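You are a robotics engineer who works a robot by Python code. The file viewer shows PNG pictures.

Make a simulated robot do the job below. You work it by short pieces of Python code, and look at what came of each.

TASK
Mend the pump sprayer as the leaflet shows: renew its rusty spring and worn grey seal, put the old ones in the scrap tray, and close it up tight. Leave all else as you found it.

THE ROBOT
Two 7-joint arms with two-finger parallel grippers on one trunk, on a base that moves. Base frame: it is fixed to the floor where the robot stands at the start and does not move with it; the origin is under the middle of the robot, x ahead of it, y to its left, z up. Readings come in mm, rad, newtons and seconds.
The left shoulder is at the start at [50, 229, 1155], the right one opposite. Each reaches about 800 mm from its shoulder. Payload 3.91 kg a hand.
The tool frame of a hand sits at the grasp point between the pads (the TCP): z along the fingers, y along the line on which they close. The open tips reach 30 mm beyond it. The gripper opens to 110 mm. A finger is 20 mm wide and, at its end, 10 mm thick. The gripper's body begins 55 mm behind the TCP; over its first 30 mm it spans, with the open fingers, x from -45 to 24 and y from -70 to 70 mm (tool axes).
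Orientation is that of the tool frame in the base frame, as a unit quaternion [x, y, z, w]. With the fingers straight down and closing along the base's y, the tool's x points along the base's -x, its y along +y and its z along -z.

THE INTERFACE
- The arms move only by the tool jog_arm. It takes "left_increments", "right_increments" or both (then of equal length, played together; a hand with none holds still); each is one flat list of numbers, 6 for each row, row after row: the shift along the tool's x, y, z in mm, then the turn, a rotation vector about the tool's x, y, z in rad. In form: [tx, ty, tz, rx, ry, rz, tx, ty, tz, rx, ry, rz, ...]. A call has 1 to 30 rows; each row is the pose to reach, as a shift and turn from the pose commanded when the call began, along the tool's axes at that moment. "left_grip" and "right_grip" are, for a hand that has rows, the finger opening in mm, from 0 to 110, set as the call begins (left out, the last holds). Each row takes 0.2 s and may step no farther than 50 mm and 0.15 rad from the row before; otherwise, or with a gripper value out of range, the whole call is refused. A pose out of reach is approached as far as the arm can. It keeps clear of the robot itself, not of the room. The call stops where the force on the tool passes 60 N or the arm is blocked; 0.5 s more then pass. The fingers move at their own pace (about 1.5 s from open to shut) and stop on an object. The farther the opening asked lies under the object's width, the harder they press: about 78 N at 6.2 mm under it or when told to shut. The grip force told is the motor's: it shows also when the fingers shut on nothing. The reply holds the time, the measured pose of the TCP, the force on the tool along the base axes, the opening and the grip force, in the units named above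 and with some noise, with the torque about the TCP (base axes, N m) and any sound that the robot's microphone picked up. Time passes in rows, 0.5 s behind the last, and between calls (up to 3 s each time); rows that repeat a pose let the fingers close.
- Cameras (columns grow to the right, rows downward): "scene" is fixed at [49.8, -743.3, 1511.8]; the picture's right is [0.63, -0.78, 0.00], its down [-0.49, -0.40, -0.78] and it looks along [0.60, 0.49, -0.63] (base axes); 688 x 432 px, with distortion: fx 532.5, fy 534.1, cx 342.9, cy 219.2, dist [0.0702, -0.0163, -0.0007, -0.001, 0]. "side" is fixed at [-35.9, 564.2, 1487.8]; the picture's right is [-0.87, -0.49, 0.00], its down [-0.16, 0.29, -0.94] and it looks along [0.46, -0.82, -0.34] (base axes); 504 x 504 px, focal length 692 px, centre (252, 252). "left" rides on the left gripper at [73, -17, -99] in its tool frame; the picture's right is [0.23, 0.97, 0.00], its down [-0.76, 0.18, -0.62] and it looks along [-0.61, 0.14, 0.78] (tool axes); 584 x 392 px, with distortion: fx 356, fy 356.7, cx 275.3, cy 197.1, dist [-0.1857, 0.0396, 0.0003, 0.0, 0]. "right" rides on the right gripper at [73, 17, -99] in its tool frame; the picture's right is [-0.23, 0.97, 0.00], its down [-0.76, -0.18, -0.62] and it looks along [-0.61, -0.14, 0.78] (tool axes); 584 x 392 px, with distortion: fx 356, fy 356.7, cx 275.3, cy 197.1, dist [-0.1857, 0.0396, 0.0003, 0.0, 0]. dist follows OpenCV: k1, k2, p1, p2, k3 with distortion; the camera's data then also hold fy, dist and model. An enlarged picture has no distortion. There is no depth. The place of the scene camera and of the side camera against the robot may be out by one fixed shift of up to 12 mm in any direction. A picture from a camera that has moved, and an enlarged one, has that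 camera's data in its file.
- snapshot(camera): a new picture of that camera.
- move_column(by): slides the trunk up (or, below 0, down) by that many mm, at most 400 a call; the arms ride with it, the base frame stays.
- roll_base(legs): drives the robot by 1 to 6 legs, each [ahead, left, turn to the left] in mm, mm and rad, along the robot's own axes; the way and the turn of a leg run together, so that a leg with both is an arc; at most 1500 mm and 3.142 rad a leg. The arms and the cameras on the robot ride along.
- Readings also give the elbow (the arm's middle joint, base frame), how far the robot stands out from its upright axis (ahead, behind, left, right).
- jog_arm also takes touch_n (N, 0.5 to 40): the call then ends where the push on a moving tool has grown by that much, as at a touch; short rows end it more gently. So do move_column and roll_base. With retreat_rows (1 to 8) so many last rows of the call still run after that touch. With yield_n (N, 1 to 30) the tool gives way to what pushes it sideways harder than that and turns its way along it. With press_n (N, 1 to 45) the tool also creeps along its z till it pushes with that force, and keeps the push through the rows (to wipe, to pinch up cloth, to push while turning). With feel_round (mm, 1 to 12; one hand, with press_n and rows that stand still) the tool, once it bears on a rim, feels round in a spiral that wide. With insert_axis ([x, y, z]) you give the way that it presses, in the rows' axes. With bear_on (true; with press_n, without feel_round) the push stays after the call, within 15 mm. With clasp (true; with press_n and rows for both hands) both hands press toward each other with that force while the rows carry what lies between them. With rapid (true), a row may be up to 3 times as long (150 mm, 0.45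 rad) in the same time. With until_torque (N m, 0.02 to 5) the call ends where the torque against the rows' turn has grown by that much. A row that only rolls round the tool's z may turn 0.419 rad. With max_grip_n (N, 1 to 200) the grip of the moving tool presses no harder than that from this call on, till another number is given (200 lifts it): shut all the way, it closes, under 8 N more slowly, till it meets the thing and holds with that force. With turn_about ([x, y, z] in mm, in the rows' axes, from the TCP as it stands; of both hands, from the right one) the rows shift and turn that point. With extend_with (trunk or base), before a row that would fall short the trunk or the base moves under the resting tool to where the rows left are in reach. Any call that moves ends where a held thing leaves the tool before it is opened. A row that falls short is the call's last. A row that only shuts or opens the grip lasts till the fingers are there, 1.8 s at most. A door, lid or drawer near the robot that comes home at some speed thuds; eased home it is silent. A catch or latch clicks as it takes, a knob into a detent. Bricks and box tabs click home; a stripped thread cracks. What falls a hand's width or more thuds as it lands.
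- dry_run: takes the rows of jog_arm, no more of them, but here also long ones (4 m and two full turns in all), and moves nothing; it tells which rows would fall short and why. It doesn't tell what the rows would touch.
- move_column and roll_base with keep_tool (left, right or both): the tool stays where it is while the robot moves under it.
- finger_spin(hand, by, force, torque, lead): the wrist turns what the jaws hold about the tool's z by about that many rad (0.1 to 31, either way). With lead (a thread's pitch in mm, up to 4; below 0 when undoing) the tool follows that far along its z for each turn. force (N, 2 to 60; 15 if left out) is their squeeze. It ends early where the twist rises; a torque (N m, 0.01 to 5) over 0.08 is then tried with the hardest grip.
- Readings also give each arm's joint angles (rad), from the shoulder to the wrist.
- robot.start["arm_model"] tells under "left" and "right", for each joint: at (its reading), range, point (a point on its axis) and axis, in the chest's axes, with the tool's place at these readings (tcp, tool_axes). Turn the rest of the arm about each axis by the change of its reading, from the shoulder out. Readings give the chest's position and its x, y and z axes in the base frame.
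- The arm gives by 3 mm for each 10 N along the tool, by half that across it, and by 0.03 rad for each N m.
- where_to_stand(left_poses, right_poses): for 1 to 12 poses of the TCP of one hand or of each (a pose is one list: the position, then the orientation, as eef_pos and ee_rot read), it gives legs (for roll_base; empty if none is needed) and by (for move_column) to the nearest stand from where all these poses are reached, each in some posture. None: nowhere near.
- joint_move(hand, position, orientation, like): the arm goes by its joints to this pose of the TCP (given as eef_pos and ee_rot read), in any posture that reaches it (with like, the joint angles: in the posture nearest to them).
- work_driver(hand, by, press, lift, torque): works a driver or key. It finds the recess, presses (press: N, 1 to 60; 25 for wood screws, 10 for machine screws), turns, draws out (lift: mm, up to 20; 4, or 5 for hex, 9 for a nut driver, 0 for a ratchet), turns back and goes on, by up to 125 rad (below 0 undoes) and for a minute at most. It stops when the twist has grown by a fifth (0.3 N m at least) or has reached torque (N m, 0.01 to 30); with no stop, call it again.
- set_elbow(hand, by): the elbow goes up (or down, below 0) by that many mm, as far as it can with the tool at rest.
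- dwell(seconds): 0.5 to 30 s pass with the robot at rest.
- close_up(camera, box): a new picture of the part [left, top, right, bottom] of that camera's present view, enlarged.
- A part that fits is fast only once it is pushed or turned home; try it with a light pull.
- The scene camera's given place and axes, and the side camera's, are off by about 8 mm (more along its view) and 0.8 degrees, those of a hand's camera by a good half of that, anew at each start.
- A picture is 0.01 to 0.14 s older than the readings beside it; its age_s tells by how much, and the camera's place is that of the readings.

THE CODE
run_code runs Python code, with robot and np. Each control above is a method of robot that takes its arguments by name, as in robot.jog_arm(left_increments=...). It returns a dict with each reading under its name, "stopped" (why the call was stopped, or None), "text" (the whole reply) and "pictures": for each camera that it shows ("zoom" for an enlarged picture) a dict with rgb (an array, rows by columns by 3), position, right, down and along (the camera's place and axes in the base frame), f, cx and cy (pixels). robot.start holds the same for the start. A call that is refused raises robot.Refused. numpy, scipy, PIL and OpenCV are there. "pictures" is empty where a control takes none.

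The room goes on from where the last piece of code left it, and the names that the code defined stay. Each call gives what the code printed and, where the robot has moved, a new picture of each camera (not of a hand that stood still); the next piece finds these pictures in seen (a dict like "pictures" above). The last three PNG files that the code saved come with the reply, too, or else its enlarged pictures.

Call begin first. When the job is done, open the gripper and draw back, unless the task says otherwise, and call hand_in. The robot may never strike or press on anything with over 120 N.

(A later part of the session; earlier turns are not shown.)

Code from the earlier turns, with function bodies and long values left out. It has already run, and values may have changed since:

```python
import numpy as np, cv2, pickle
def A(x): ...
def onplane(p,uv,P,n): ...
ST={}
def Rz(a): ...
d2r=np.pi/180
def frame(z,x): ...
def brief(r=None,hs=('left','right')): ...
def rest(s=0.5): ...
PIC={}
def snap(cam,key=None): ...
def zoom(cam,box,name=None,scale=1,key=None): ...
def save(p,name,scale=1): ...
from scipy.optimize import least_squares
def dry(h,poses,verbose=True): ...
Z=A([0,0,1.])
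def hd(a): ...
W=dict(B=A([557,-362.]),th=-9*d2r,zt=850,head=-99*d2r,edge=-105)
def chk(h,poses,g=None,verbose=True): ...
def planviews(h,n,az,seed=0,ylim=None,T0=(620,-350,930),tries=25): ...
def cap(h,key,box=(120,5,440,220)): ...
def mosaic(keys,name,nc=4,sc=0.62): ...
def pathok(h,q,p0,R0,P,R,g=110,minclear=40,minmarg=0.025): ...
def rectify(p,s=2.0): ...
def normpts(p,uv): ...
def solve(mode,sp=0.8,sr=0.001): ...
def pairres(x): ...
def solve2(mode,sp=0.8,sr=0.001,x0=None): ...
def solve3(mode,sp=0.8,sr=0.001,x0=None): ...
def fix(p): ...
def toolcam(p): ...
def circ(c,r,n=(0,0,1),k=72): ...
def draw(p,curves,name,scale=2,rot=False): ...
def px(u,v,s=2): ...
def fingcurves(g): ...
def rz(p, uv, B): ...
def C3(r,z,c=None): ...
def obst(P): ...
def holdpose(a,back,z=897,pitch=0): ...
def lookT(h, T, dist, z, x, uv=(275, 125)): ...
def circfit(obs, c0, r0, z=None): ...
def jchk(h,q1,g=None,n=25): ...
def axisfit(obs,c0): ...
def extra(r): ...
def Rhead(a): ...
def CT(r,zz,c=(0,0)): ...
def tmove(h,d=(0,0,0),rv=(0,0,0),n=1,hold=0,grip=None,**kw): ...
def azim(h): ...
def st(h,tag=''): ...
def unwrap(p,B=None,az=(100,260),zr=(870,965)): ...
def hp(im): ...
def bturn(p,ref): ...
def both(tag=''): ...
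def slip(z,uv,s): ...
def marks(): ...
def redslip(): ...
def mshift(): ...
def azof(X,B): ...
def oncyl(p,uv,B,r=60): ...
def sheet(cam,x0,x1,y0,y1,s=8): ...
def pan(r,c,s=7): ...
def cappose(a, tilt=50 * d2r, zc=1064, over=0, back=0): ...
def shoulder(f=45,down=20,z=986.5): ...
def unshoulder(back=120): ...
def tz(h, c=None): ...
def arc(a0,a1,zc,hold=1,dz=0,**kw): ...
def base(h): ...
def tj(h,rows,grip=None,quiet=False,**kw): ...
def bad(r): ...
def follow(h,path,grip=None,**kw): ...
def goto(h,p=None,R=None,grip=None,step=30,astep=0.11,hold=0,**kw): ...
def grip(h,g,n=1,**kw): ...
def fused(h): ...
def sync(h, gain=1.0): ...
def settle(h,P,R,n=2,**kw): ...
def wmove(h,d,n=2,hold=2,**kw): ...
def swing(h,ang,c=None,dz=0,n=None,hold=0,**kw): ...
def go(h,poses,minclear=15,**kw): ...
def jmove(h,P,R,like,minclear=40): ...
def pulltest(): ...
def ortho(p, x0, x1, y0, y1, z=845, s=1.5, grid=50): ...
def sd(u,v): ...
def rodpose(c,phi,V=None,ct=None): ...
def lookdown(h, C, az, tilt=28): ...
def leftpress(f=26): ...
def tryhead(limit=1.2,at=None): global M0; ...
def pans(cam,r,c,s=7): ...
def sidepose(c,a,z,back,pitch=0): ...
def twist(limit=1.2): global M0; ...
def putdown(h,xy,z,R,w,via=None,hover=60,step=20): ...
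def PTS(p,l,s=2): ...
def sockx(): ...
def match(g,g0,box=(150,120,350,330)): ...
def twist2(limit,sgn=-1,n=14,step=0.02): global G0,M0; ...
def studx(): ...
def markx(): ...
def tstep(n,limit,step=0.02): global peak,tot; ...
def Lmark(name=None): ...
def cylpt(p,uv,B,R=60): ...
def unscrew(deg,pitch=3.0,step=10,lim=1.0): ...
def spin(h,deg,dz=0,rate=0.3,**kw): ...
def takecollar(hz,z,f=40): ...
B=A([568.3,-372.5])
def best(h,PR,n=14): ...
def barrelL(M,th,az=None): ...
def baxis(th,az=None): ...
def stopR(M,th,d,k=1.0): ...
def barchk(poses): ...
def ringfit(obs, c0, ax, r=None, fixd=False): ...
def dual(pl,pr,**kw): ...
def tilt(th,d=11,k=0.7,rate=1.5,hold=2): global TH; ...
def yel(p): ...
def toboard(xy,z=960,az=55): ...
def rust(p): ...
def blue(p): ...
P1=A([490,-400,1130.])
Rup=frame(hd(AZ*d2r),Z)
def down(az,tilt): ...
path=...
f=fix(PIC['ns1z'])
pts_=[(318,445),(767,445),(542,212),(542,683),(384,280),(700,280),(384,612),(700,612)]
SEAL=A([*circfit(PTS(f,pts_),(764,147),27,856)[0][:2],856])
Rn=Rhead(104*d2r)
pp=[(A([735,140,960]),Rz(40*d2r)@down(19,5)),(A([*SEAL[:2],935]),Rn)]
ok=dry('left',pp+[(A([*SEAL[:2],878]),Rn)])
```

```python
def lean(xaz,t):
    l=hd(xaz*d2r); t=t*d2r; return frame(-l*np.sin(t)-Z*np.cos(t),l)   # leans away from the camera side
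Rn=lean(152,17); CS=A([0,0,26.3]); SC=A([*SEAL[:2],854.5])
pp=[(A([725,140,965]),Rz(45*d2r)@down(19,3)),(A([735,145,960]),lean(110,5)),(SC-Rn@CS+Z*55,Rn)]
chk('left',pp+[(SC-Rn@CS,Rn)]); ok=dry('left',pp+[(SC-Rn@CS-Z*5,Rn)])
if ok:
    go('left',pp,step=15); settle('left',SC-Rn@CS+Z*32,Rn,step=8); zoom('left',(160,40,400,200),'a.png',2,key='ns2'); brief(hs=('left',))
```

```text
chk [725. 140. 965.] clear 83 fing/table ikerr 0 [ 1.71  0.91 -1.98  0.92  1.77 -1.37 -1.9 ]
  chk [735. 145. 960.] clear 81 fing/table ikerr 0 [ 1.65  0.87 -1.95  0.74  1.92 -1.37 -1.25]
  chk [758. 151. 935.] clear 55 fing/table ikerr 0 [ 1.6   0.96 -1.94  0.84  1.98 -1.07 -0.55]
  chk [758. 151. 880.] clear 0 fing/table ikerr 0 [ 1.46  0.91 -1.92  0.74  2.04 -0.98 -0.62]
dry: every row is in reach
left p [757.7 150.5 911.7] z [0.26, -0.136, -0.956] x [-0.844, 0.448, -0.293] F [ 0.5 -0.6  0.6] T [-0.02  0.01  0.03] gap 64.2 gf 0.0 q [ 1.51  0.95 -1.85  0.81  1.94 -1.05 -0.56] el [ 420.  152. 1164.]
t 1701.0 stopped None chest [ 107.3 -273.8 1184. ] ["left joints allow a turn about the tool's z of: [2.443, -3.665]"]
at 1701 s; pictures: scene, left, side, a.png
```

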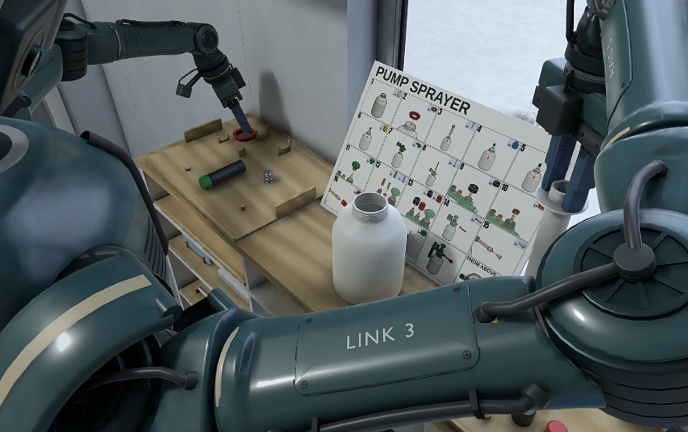

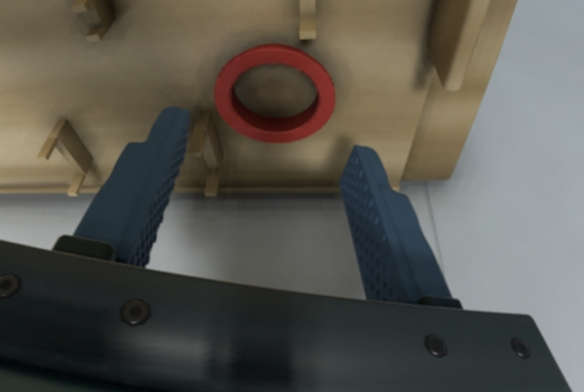

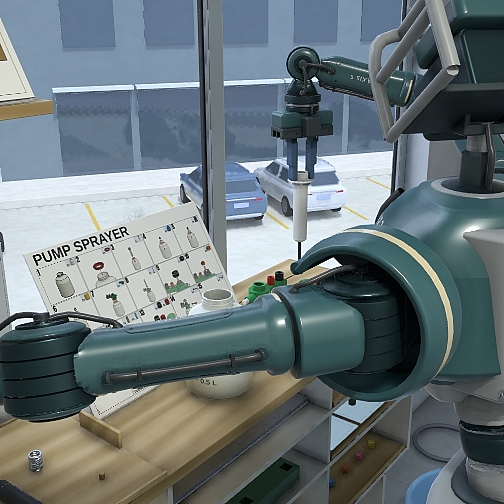

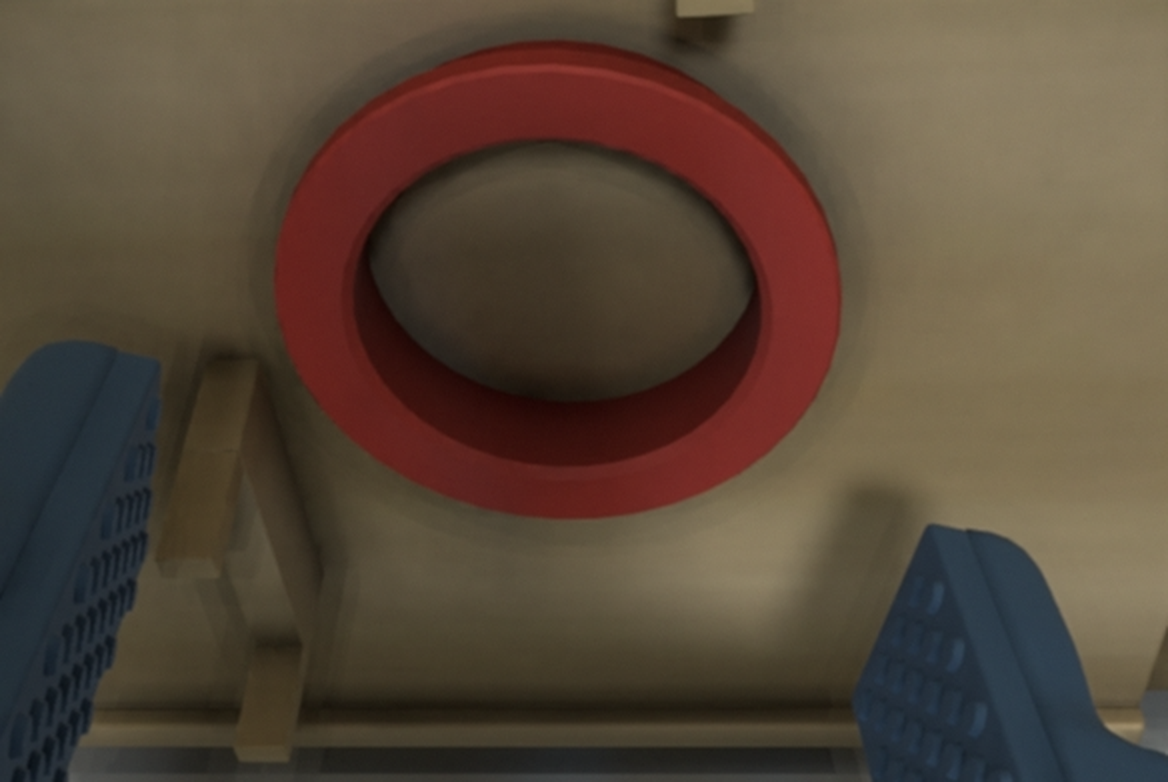

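```python
f2=fix(PIC['ns2']); p2=[(277,285),(841,290),(545,68),(570,519),(340,135),(760,135),(365,450),(765,450)]
c,res=circfit(PTS(f,pts_)+PTS(f2,p2),(764,147,856),27); print(c,res)
c2,res=circfit(PTS(f2,p2),(764,147),27,856); print(c2,res)
SC=A([c2[0],c2[1],854.4]); sync('left',0.5)
goto('left',SC-Rn@CS+Z*14,Rn,step=5,touch_n=2,grip=62)
r=goto('left',SC-Rn@CS,Rn,step=1.5,touch_n=1.5); rest(); st('left'); print(fused('left')[0]-(SC-Rn@CS))
zoom('left',(160,60,400,220),'a.png',2,key='ns3')
```

```text
[764.58 147.45  26.94 856.7 ] [ 0.06 -0.14  0.13  0.06  0.22 -0.08 -0.18 -0.32  0.03 -0.09 -0.33  0.21  0.32  0.28  0.29 -0.46]
[765.11 147.08  27.13] [-0.18  0.06 -0.36  0.18  0.17  0.37  0.11 -0.36]
 l p [757.8 151.4 880.2] az 152.0 F [ 0.9 -0.3 -0.4] T [-0.01  0.    0.01] gap 62.5 gf 0.1 q7 -0.606
[-0.26 -0.09 -0.08]
at 1706 s; pictures: scene, left, side, a.png
```

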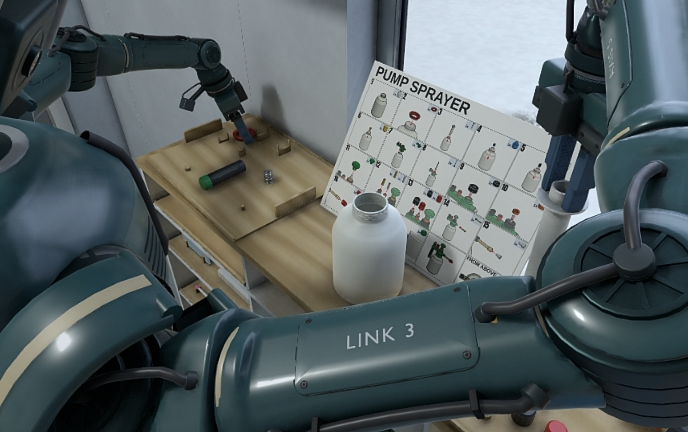

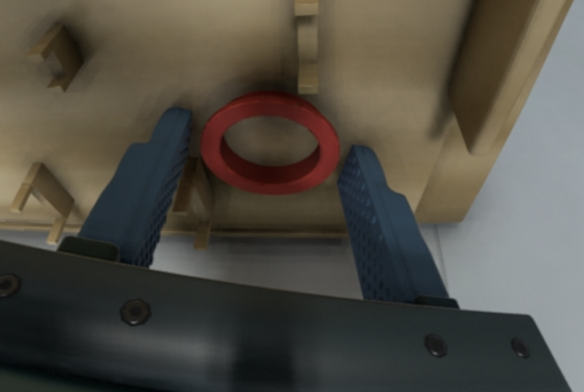

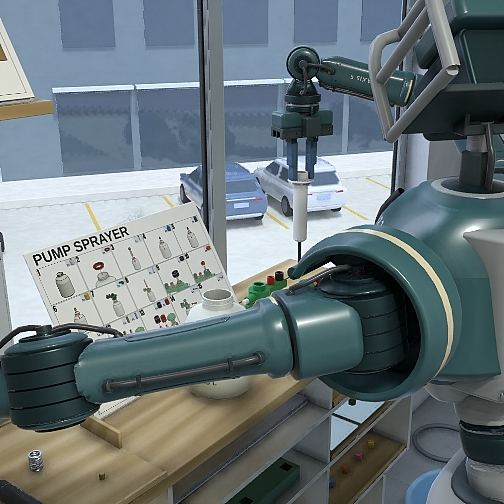

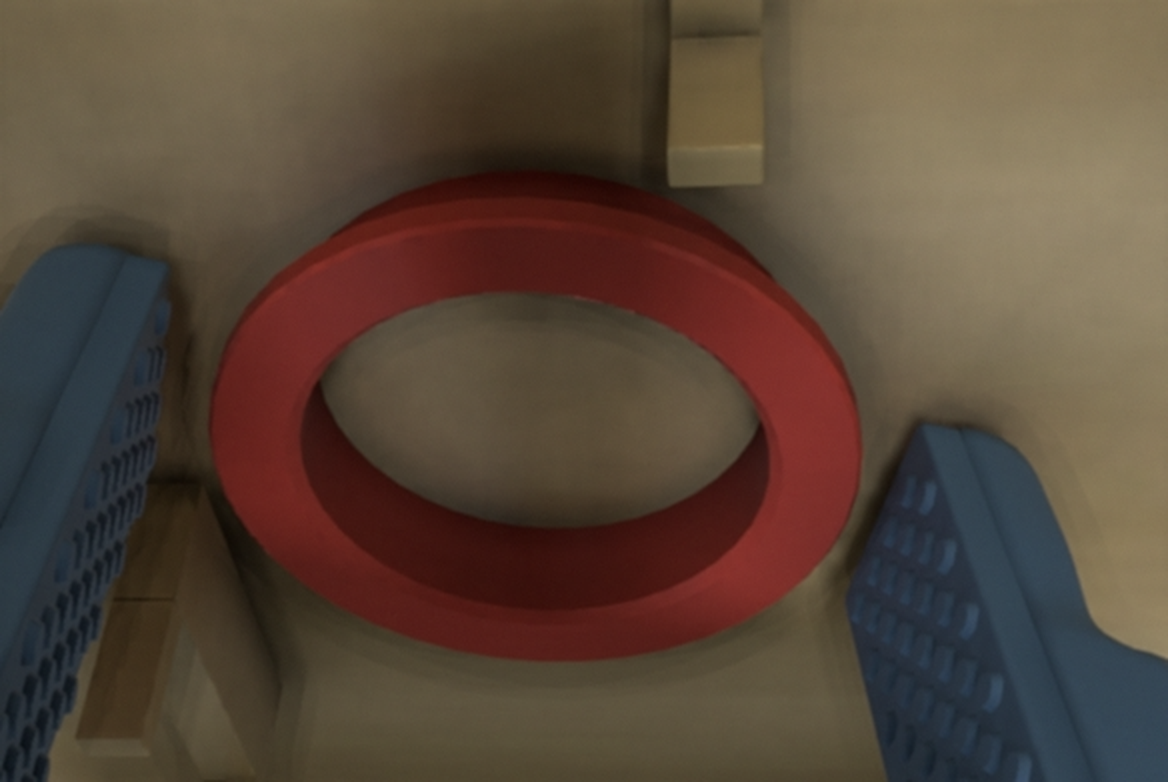

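```python
t=toolcam(PIC['ns3']); nz=-(Rn.T@Z); print(nz)
top=[(212,430),(861,450),(530,222),(550,660),(300,277),(400,236),(760,288),(330,600),(770,600)]
def ringfit2(obs,c0,ax):
    def f(x):
        return [np.linalg.norm(onplane(p,uv,x+ax*off,ax)-x-ax*off)-rr for pp,rr,off in obs for p,uv in pp]
    s=least_squares(f,c0); return s.x,A(s.fun)
c,res=ringfit2([(PTS(t,top),27.1,0)],A([0,0,25.]),nz); print(c,res)
g=ST['left_finger_gap']/2
draw(t,[circ(c,27.1,nz),A([[10,g,30],[-10,g,30],[-10,g,0],[10,g,0],[10,g,30]]),A([[10,-g,30],[-10,-g,30],[-10,-g,0],[10,-g,0],[10,-g,30]]),A([c+[0,-g,0],c+[0,g,0]])],'a.png',2)
```

```text
[ 0.29 -0.    0.96]
[-0.85  0.36 25.2 ] [ 0.01  0.15 -0.17  0.02 -0.03 -0.23  0.41  0.23 -0.41]
at 1706 s; pictures: a.png
```

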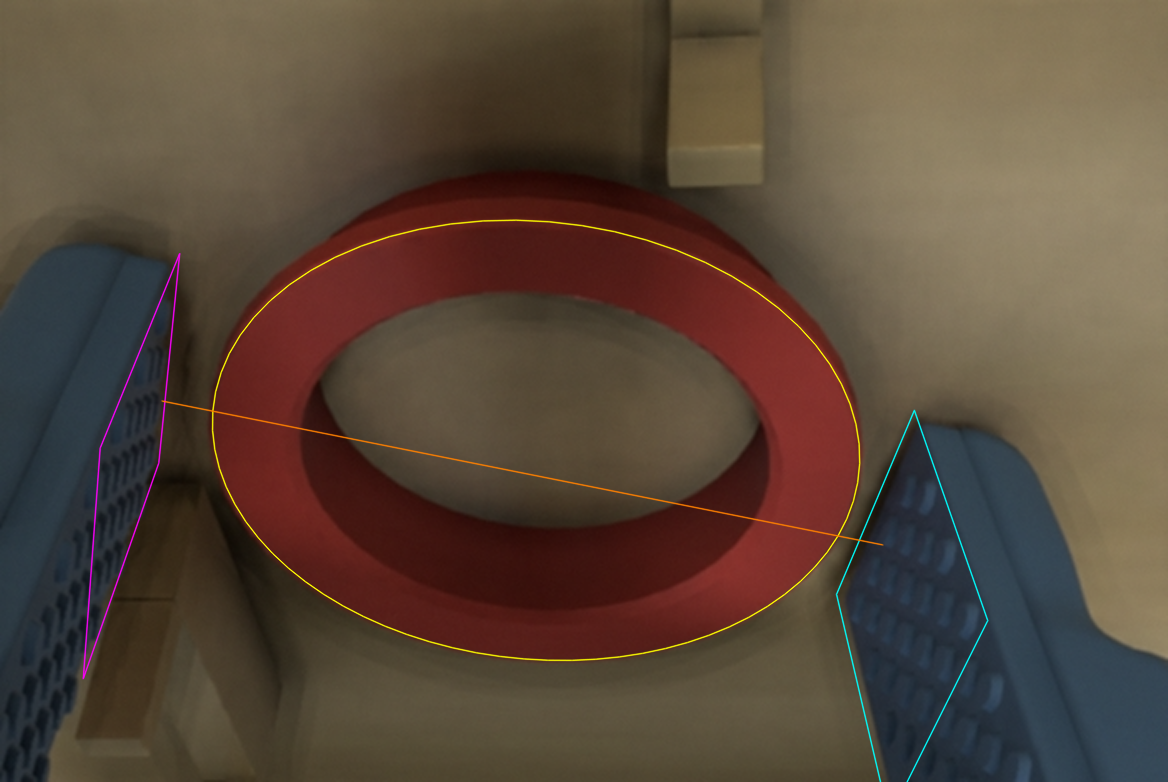

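```python
tmove('left',(-0.5,0.3,0.3),n=1,hold=1)
grip('left',0,n=9,max_grip_n=8); rest(); st('left')
wmove('left',(0,0,10),n=5,hold=1); zoom('left',(160,60,400,220),'b.png',1.5,key='ns4')
wmove('left',(0,0,50),n=8,hold=1); st('left'); zoom('left',(160,60,400,220),'a.png',2,key='ns5')
RnB=lean(140,17); SB=A([*B,1019.0])
pp=[(A([700,60,1010]),lean(150,17)),(A([620,-150,1100]),lean(145,17)),(SB-RnB@CS+Z*60,RnB)]
chk('left',pp+[(SB-RnB@CS+Z*3,RnB)]); dry('left',pp+[(SB-RnB@CS,RnB)])
```

```text
l p [757.8 151.5 880.2] az 152.0 F [ 0.  -0.1  0. ] T [ 0.03 -0.01  0.01] gap 53.5 gf 9.8 q7 -0.607
 l p [759.1 150.9 940.2] az 152.0 F [0.8 0.6 0.6] T [0.01 0.02 0.02] gap 53.5 gf 10.2 q7 -0.532
  chk [ 700.   60. 1010.] clear 71 fing/table ikerr 0 [ 1.79  1.15 -1.85  1.45  1.69 -1.21 -0.09]
  chk [ 620. -150. 1100.] clear 137 fing/table ikerr 0 [ 1.97  0.88 -1.76  1.84  1.7  -1.35  0.5 ]
  chk [ 562. -368. 1104.] clear 49 fing/neck ikerr 0 [ 1.95  0.27 -1.7   1.66  1.72 -1.31  0.84]
  chk [ 562. -368. 1047.] clear -2 fing/neck ikerr 0 [ 1.87  0.27 -1.78  1.7   1.61 -1.22  0.89]
dry: every row is in reach
at 1712 s; pictures: scene, left, side, b.png, a.png
```

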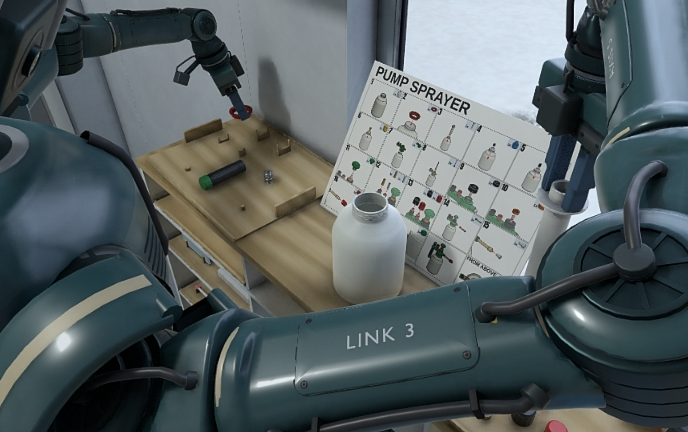

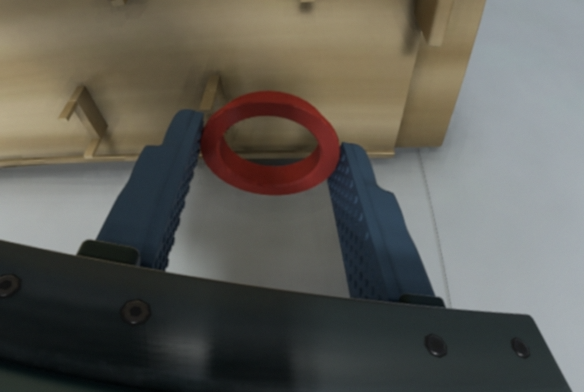

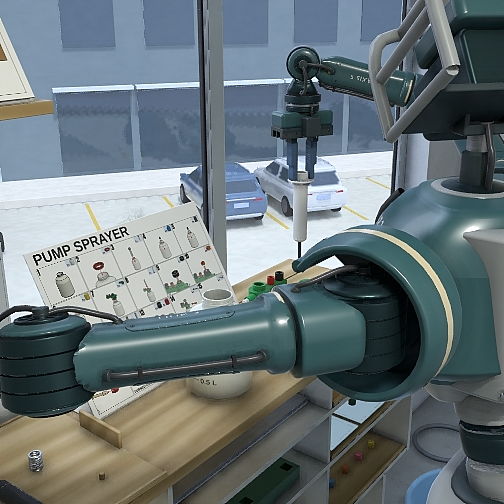

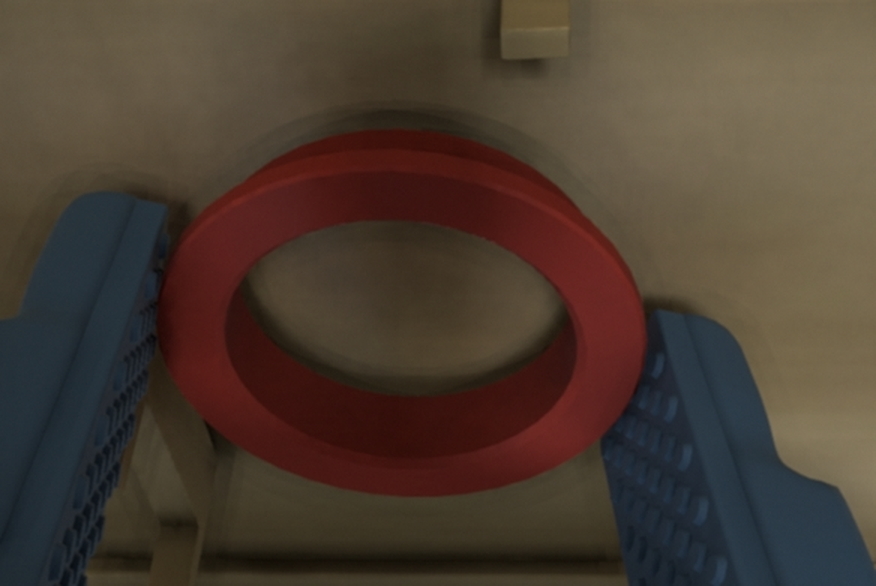

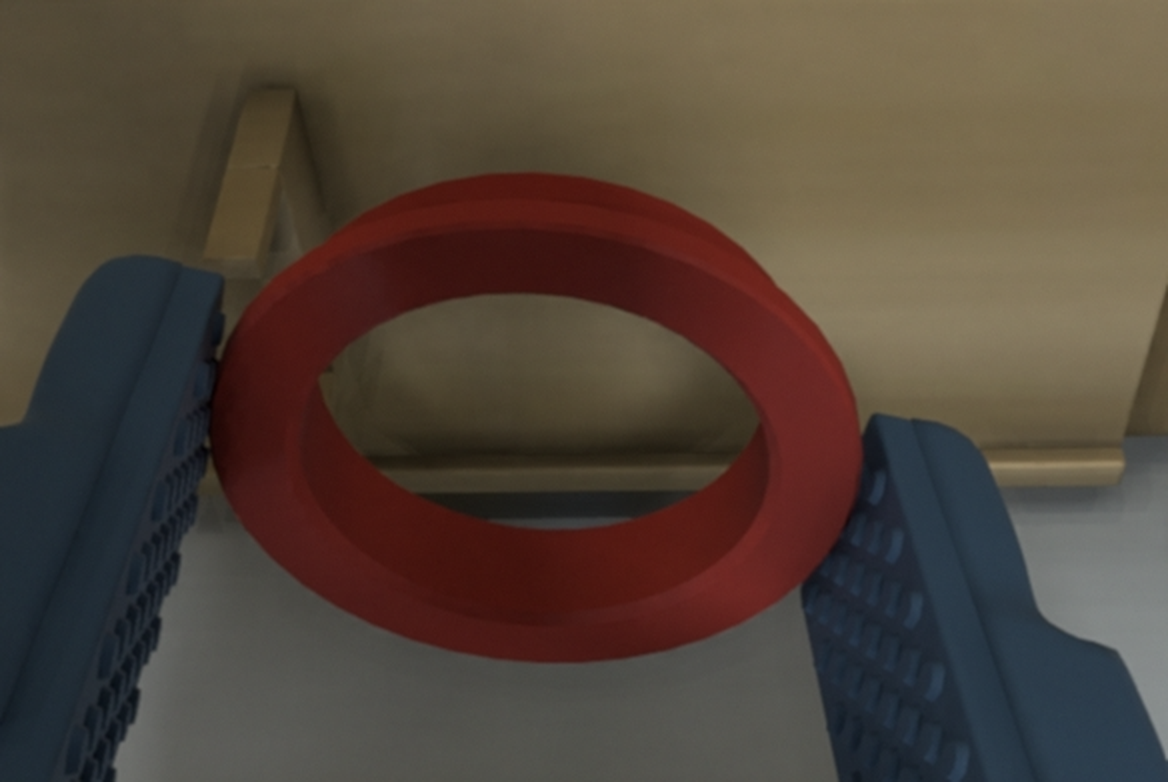

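```python
import inspect
import glob,os,re
fs=sorted(glob.glob('h*.py'),key=lambda s:int(re.findall(r'\d+',s)[0]) if re.findall(r'\d+',s) else 0)
import ast
latest={}
for f in fs:
    src=open(f).read()
    try:
        for nd in ast.parse(src).body:
            if isinstance(nd,ast.FunctionDef): latest[nd.name]=(f,ast.get_source_segment(src,nd))
    except Exception as e: print(f,e)
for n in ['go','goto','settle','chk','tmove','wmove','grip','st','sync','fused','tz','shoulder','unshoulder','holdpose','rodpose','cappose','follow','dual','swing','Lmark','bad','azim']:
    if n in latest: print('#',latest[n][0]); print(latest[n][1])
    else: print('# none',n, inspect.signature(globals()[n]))
```

```text
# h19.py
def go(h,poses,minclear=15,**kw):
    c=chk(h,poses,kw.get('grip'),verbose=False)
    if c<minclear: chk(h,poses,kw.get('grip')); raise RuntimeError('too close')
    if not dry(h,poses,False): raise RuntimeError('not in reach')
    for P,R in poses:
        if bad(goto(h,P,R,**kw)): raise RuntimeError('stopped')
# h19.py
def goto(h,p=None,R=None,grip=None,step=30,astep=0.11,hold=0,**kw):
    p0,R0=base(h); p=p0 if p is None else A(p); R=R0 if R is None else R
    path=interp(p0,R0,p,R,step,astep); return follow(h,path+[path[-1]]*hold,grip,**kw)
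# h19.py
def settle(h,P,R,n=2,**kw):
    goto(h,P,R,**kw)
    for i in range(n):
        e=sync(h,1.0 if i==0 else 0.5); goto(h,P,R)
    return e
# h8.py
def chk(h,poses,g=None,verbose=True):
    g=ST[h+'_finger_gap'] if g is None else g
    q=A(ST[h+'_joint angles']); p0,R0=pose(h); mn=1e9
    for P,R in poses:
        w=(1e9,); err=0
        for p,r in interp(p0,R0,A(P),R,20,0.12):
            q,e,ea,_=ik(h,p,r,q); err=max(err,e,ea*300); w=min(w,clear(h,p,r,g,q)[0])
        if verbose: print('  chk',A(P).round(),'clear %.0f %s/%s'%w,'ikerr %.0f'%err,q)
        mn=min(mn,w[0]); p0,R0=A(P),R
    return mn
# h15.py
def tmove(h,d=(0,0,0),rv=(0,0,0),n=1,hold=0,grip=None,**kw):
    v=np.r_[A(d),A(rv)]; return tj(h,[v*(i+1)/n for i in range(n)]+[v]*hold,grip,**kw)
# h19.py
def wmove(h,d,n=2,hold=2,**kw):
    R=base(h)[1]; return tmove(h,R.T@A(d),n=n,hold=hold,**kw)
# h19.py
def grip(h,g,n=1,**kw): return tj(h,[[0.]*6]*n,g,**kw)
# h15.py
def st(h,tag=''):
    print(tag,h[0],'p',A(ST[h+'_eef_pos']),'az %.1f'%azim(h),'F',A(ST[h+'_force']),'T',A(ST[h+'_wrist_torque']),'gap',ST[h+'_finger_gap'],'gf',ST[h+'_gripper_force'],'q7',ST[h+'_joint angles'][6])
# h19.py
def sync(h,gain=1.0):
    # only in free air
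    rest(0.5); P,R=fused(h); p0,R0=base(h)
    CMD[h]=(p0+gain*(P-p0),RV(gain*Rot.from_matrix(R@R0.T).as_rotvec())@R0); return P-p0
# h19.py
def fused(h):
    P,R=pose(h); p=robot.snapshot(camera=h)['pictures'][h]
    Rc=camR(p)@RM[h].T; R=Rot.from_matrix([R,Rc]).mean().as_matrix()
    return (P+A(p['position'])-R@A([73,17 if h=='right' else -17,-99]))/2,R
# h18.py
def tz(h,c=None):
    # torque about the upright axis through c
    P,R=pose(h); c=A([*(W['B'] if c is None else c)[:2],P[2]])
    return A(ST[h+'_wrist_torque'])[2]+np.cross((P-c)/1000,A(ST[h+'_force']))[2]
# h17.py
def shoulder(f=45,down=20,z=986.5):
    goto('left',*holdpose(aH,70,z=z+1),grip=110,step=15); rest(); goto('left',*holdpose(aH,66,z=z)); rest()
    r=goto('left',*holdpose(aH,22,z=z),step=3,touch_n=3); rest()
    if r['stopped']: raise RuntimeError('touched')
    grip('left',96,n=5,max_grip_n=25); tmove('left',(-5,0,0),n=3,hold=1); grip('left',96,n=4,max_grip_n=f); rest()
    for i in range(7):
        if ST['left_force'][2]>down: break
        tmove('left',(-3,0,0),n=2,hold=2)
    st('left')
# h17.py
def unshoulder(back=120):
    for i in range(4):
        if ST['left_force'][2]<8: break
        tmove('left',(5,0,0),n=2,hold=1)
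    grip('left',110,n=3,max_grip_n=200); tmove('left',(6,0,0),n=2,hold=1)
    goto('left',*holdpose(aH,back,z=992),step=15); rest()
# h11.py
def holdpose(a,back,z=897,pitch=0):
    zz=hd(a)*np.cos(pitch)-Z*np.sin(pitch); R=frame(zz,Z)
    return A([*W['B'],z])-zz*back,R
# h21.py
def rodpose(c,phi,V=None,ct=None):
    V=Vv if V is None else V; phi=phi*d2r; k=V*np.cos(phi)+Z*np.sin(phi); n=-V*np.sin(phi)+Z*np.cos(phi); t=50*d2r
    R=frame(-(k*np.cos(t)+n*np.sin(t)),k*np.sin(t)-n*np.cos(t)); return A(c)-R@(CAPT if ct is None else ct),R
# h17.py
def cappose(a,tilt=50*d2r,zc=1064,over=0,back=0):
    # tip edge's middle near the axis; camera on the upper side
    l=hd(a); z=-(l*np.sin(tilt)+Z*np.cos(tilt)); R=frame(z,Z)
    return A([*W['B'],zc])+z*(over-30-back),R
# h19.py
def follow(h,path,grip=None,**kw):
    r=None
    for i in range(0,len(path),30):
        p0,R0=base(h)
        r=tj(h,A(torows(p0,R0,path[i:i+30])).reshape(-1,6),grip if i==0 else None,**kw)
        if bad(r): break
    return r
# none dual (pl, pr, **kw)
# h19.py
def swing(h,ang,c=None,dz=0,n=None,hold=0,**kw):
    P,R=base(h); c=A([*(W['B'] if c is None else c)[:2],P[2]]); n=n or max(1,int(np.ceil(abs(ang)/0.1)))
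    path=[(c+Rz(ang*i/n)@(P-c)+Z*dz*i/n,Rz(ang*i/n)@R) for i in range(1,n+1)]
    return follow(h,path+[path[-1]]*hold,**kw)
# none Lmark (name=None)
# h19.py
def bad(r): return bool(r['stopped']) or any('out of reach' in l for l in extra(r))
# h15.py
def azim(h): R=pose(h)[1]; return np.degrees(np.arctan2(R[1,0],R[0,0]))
at 1712 s; pictures: none, as the robot has not moved
```

```python
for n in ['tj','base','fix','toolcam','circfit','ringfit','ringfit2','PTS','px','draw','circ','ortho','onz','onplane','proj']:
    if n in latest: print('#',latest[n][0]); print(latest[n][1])
rest(); both()
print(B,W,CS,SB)
pp=[(A((700,60,1010)),lean(150,17)),(A((620,-150,1100)),lean(145,17)),(SB-RnB@CS+Z*60,RnB)]
chk('left',pp); dry('left',pp)
```

```text
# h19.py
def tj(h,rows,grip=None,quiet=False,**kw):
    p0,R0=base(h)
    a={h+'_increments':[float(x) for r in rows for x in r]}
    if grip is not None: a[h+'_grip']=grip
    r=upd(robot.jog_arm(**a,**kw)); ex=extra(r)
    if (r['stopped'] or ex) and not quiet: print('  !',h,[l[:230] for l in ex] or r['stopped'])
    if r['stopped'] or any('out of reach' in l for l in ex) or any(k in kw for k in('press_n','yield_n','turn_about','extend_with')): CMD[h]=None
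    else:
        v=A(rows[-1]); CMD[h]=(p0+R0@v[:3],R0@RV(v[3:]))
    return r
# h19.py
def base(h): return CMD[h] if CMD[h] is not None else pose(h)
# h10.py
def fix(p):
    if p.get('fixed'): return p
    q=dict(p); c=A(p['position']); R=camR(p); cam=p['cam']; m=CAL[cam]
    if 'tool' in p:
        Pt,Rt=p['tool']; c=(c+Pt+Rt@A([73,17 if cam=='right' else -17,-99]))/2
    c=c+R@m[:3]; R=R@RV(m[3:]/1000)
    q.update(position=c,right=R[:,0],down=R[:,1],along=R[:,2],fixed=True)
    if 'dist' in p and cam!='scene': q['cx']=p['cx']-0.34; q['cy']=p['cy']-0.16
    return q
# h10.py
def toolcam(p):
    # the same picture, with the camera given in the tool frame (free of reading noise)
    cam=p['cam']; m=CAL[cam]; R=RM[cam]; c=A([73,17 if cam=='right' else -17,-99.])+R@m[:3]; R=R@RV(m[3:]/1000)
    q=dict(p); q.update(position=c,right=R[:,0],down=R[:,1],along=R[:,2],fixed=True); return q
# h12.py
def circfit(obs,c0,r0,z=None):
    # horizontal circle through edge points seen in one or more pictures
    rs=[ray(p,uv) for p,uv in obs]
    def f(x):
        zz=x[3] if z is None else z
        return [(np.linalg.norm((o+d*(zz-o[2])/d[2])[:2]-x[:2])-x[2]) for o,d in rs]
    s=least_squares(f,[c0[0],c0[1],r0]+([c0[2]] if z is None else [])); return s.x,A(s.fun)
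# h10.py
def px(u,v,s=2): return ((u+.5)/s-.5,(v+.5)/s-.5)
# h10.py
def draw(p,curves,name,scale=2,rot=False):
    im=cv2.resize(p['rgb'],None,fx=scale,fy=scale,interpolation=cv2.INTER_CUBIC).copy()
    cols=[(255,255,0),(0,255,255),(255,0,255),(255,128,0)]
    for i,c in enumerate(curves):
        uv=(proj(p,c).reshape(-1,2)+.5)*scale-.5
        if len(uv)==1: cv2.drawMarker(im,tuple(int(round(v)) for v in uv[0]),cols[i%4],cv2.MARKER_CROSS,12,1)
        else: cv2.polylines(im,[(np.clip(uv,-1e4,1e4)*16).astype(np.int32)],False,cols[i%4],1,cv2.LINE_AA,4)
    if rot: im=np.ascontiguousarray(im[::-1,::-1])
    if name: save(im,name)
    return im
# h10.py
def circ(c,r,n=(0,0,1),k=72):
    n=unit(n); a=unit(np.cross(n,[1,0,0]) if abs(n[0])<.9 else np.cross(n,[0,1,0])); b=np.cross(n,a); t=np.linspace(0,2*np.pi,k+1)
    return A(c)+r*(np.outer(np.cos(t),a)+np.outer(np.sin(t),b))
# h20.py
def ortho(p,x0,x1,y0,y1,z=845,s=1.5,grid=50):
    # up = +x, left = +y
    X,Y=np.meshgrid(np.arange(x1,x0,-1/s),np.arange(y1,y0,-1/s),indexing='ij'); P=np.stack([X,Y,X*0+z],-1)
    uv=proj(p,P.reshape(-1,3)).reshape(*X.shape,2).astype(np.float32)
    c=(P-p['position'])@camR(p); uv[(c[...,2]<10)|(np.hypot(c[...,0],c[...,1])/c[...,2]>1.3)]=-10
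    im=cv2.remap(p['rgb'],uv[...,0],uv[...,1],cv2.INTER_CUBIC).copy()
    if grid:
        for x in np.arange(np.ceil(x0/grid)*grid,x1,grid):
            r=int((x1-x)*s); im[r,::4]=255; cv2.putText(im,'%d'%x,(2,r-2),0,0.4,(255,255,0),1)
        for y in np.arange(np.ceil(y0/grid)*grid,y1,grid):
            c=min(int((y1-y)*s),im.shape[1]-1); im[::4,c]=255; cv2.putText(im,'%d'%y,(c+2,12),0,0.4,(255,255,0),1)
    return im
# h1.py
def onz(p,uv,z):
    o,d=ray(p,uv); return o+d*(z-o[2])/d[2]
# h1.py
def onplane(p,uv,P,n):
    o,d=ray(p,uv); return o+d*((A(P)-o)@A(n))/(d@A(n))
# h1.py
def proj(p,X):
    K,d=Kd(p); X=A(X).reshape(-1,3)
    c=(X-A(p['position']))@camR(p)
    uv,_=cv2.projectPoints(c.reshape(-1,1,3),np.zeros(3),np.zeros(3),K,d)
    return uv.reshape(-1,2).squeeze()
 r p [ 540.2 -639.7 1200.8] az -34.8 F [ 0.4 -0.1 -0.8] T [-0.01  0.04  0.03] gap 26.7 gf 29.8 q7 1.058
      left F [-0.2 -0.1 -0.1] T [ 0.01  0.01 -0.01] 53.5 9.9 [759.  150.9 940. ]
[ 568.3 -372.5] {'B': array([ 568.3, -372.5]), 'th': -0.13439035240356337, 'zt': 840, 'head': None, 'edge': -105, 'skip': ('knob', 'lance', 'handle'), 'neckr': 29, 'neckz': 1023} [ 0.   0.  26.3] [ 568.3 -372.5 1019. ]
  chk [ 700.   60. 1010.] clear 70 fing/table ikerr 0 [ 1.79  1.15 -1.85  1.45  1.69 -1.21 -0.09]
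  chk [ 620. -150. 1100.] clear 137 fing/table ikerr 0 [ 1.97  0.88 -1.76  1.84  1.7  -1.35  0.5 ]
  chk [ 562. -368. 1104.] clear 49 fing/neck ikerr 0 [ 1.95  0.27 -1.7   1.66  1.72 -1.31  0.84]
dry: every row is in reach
at 1713 s; pictures: scene, side
```

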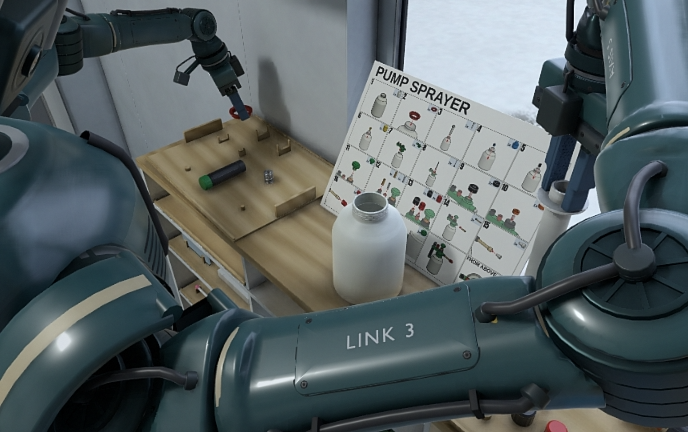

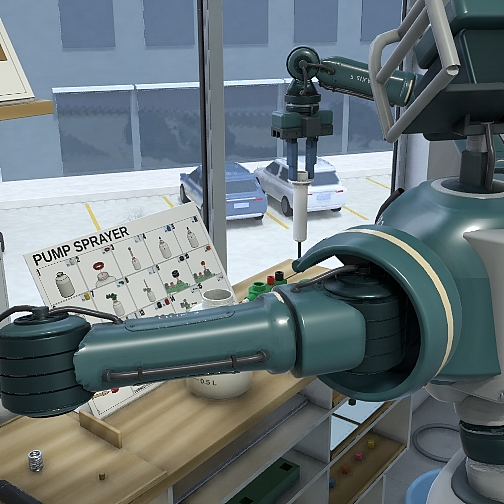

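```python
go('left',pp,step=20)
settle('left',pp[-1][0],RnB); rest(); st('left')
p=snap('left','sh1'); q=fix(p)
P,R=fused('left')
draw(q,[circ([*B,1017.4],27),circ([*B,1017.4],24),circ(P+R@A([-0.4,0,25]),27)],'a.png')
zoom('side',(170,215,280,335),'b.png',1)
```

```text
l p [ 564.3 -367.5 1104.8] az 139.9 F [ 0.1 -0.2  0.6] T [-0.04 -0.02  0.  ] gap 53.5 gf 10.2 q7 0.822
at 1723 s; pictures: scene, left, side, a.png, b.png
```

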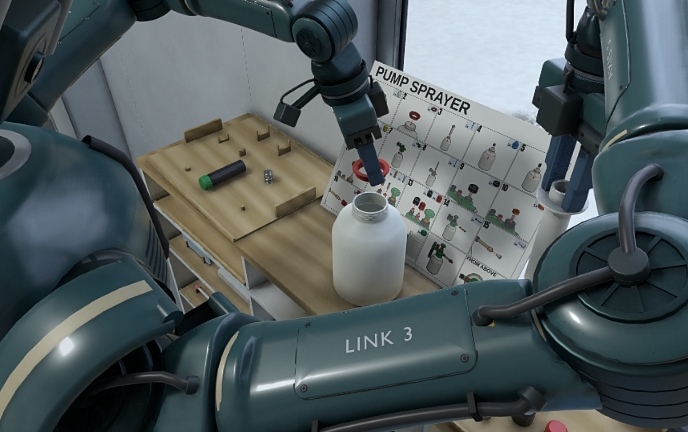

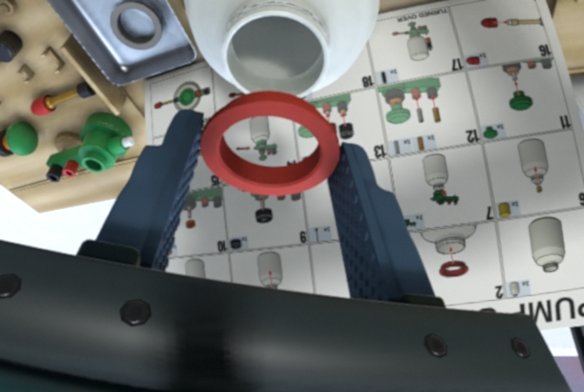

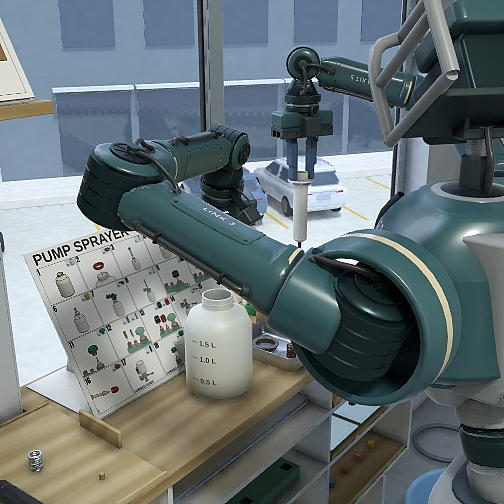

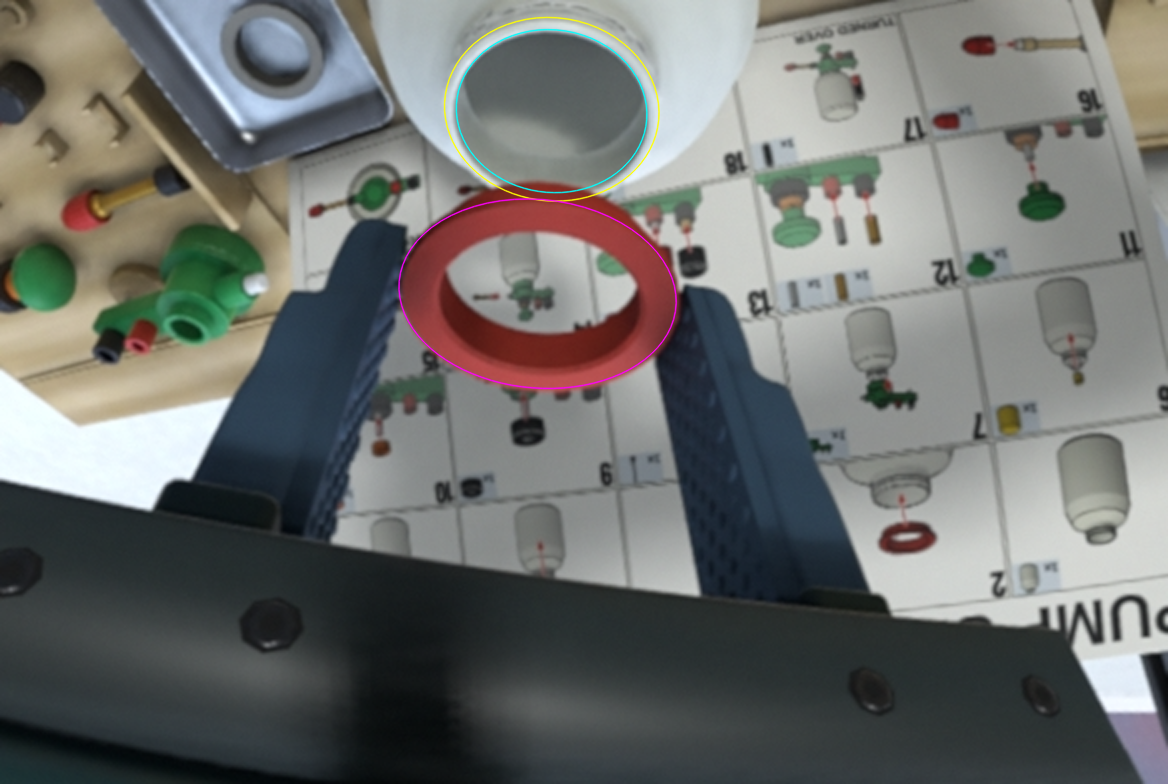

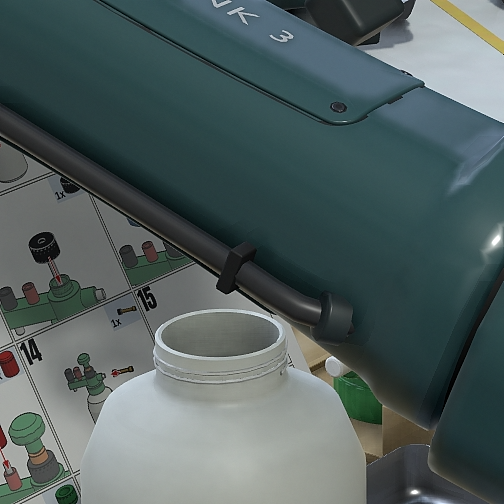

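```python
CT=A([-0.4,0,25.])
P1=A([*B,1020.7+20])-RnB@CT
settle('left',P1,RnB,step=8); rest(); st('left')
P,R=fused('left'); print(P+R@CT)
p=zoom('left',(180,30,380,200),key='sh2'); q=fix(p)
draw(q,[circ([*B,1017.4],27),circ([*B,1017.4],24),circ(P+R@CT,27)],'a.png')
zoom('side',(185,260,255,330),'b.png',1)
zoom('scene',(325,150,425,230),'c.png',1)
```

```text
l p [ 562.7 -367.1 1065.6] az 139.9 F [-1.2 -0.2  0.5] T [-0.04  0.03  0.  ] gap 53.5 gf 10.0 q7 0.862
[ 568.07 -372.56 1041.22]
at 1727 s; pictures: scene, left, side, a.png, b.png, c.png
```

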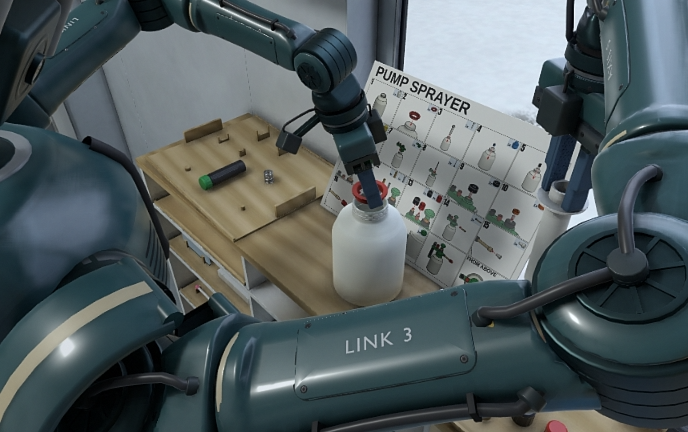

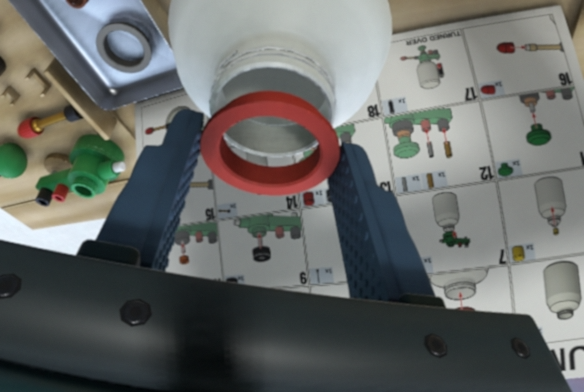

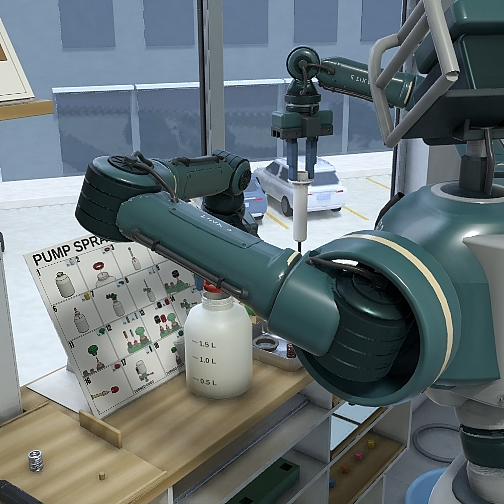

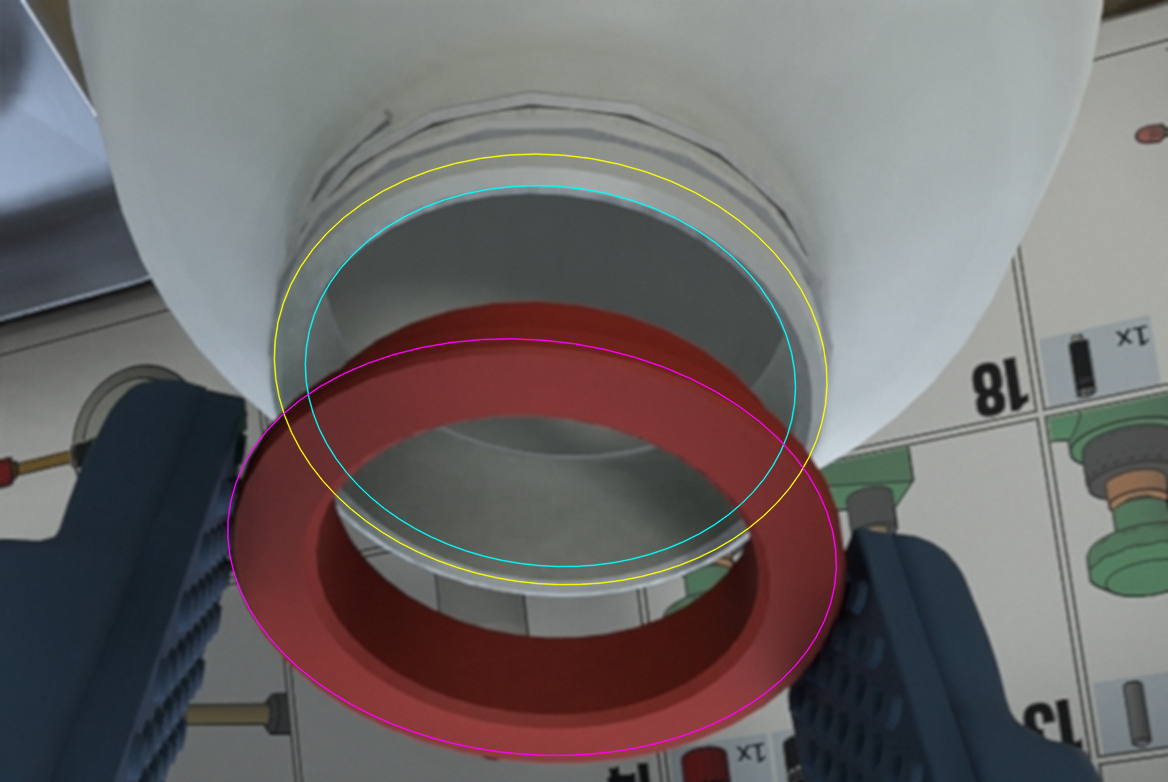

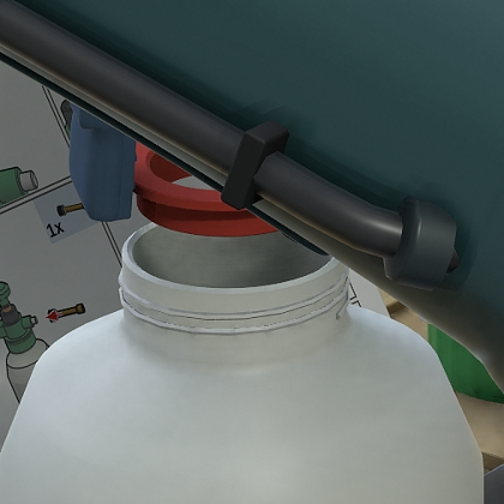

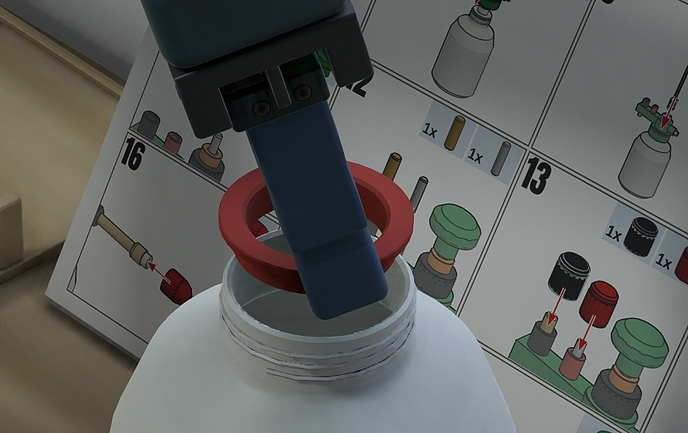

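```python
off=-hd(140*d2r)*0.8
P2=A([*B,1020.7+11])-RnB@CT+off
settle('left',P2,RnB,step=3,n=1); rest(); st('left')
r=goto('left',P2-Z*12,RnB,step=1,touch_n=2,quiet=True); rest(); st('left',str(r['stopped']))
P,R=fused('left'); print(P+R@CT)
p=zoom('left',(180,30,380,200),'a.png',key='sh3')
zoom('side',(185,260,255,330),'b.png',1)
zoom('scene',(325,150,425,230),'c.png',1)
```

```text
l p [ 564.  -368.6 1055.7] az 140.0 F [ 0.7 -0.5 -0.1] T [-0.02  0.    0.  ] gap 53.5 gf 9.7 q7 0.873
stopped in row 6 (left hand): the force on the tool changed by as much as was asked; the commanded pose now lies on the row's line, as far along as the tool got l p [ 562.8 -367.  1051.2] az 140.0 F [0.2 0.  0.5] T [0.04 0.02 0.  ] gap 53.5 gf 10.3 q7 0.876
[ 569.27 -372.48 1027.54]
at 1732 s; pictures: scene, left, side, a.png, b.png, c.png
```

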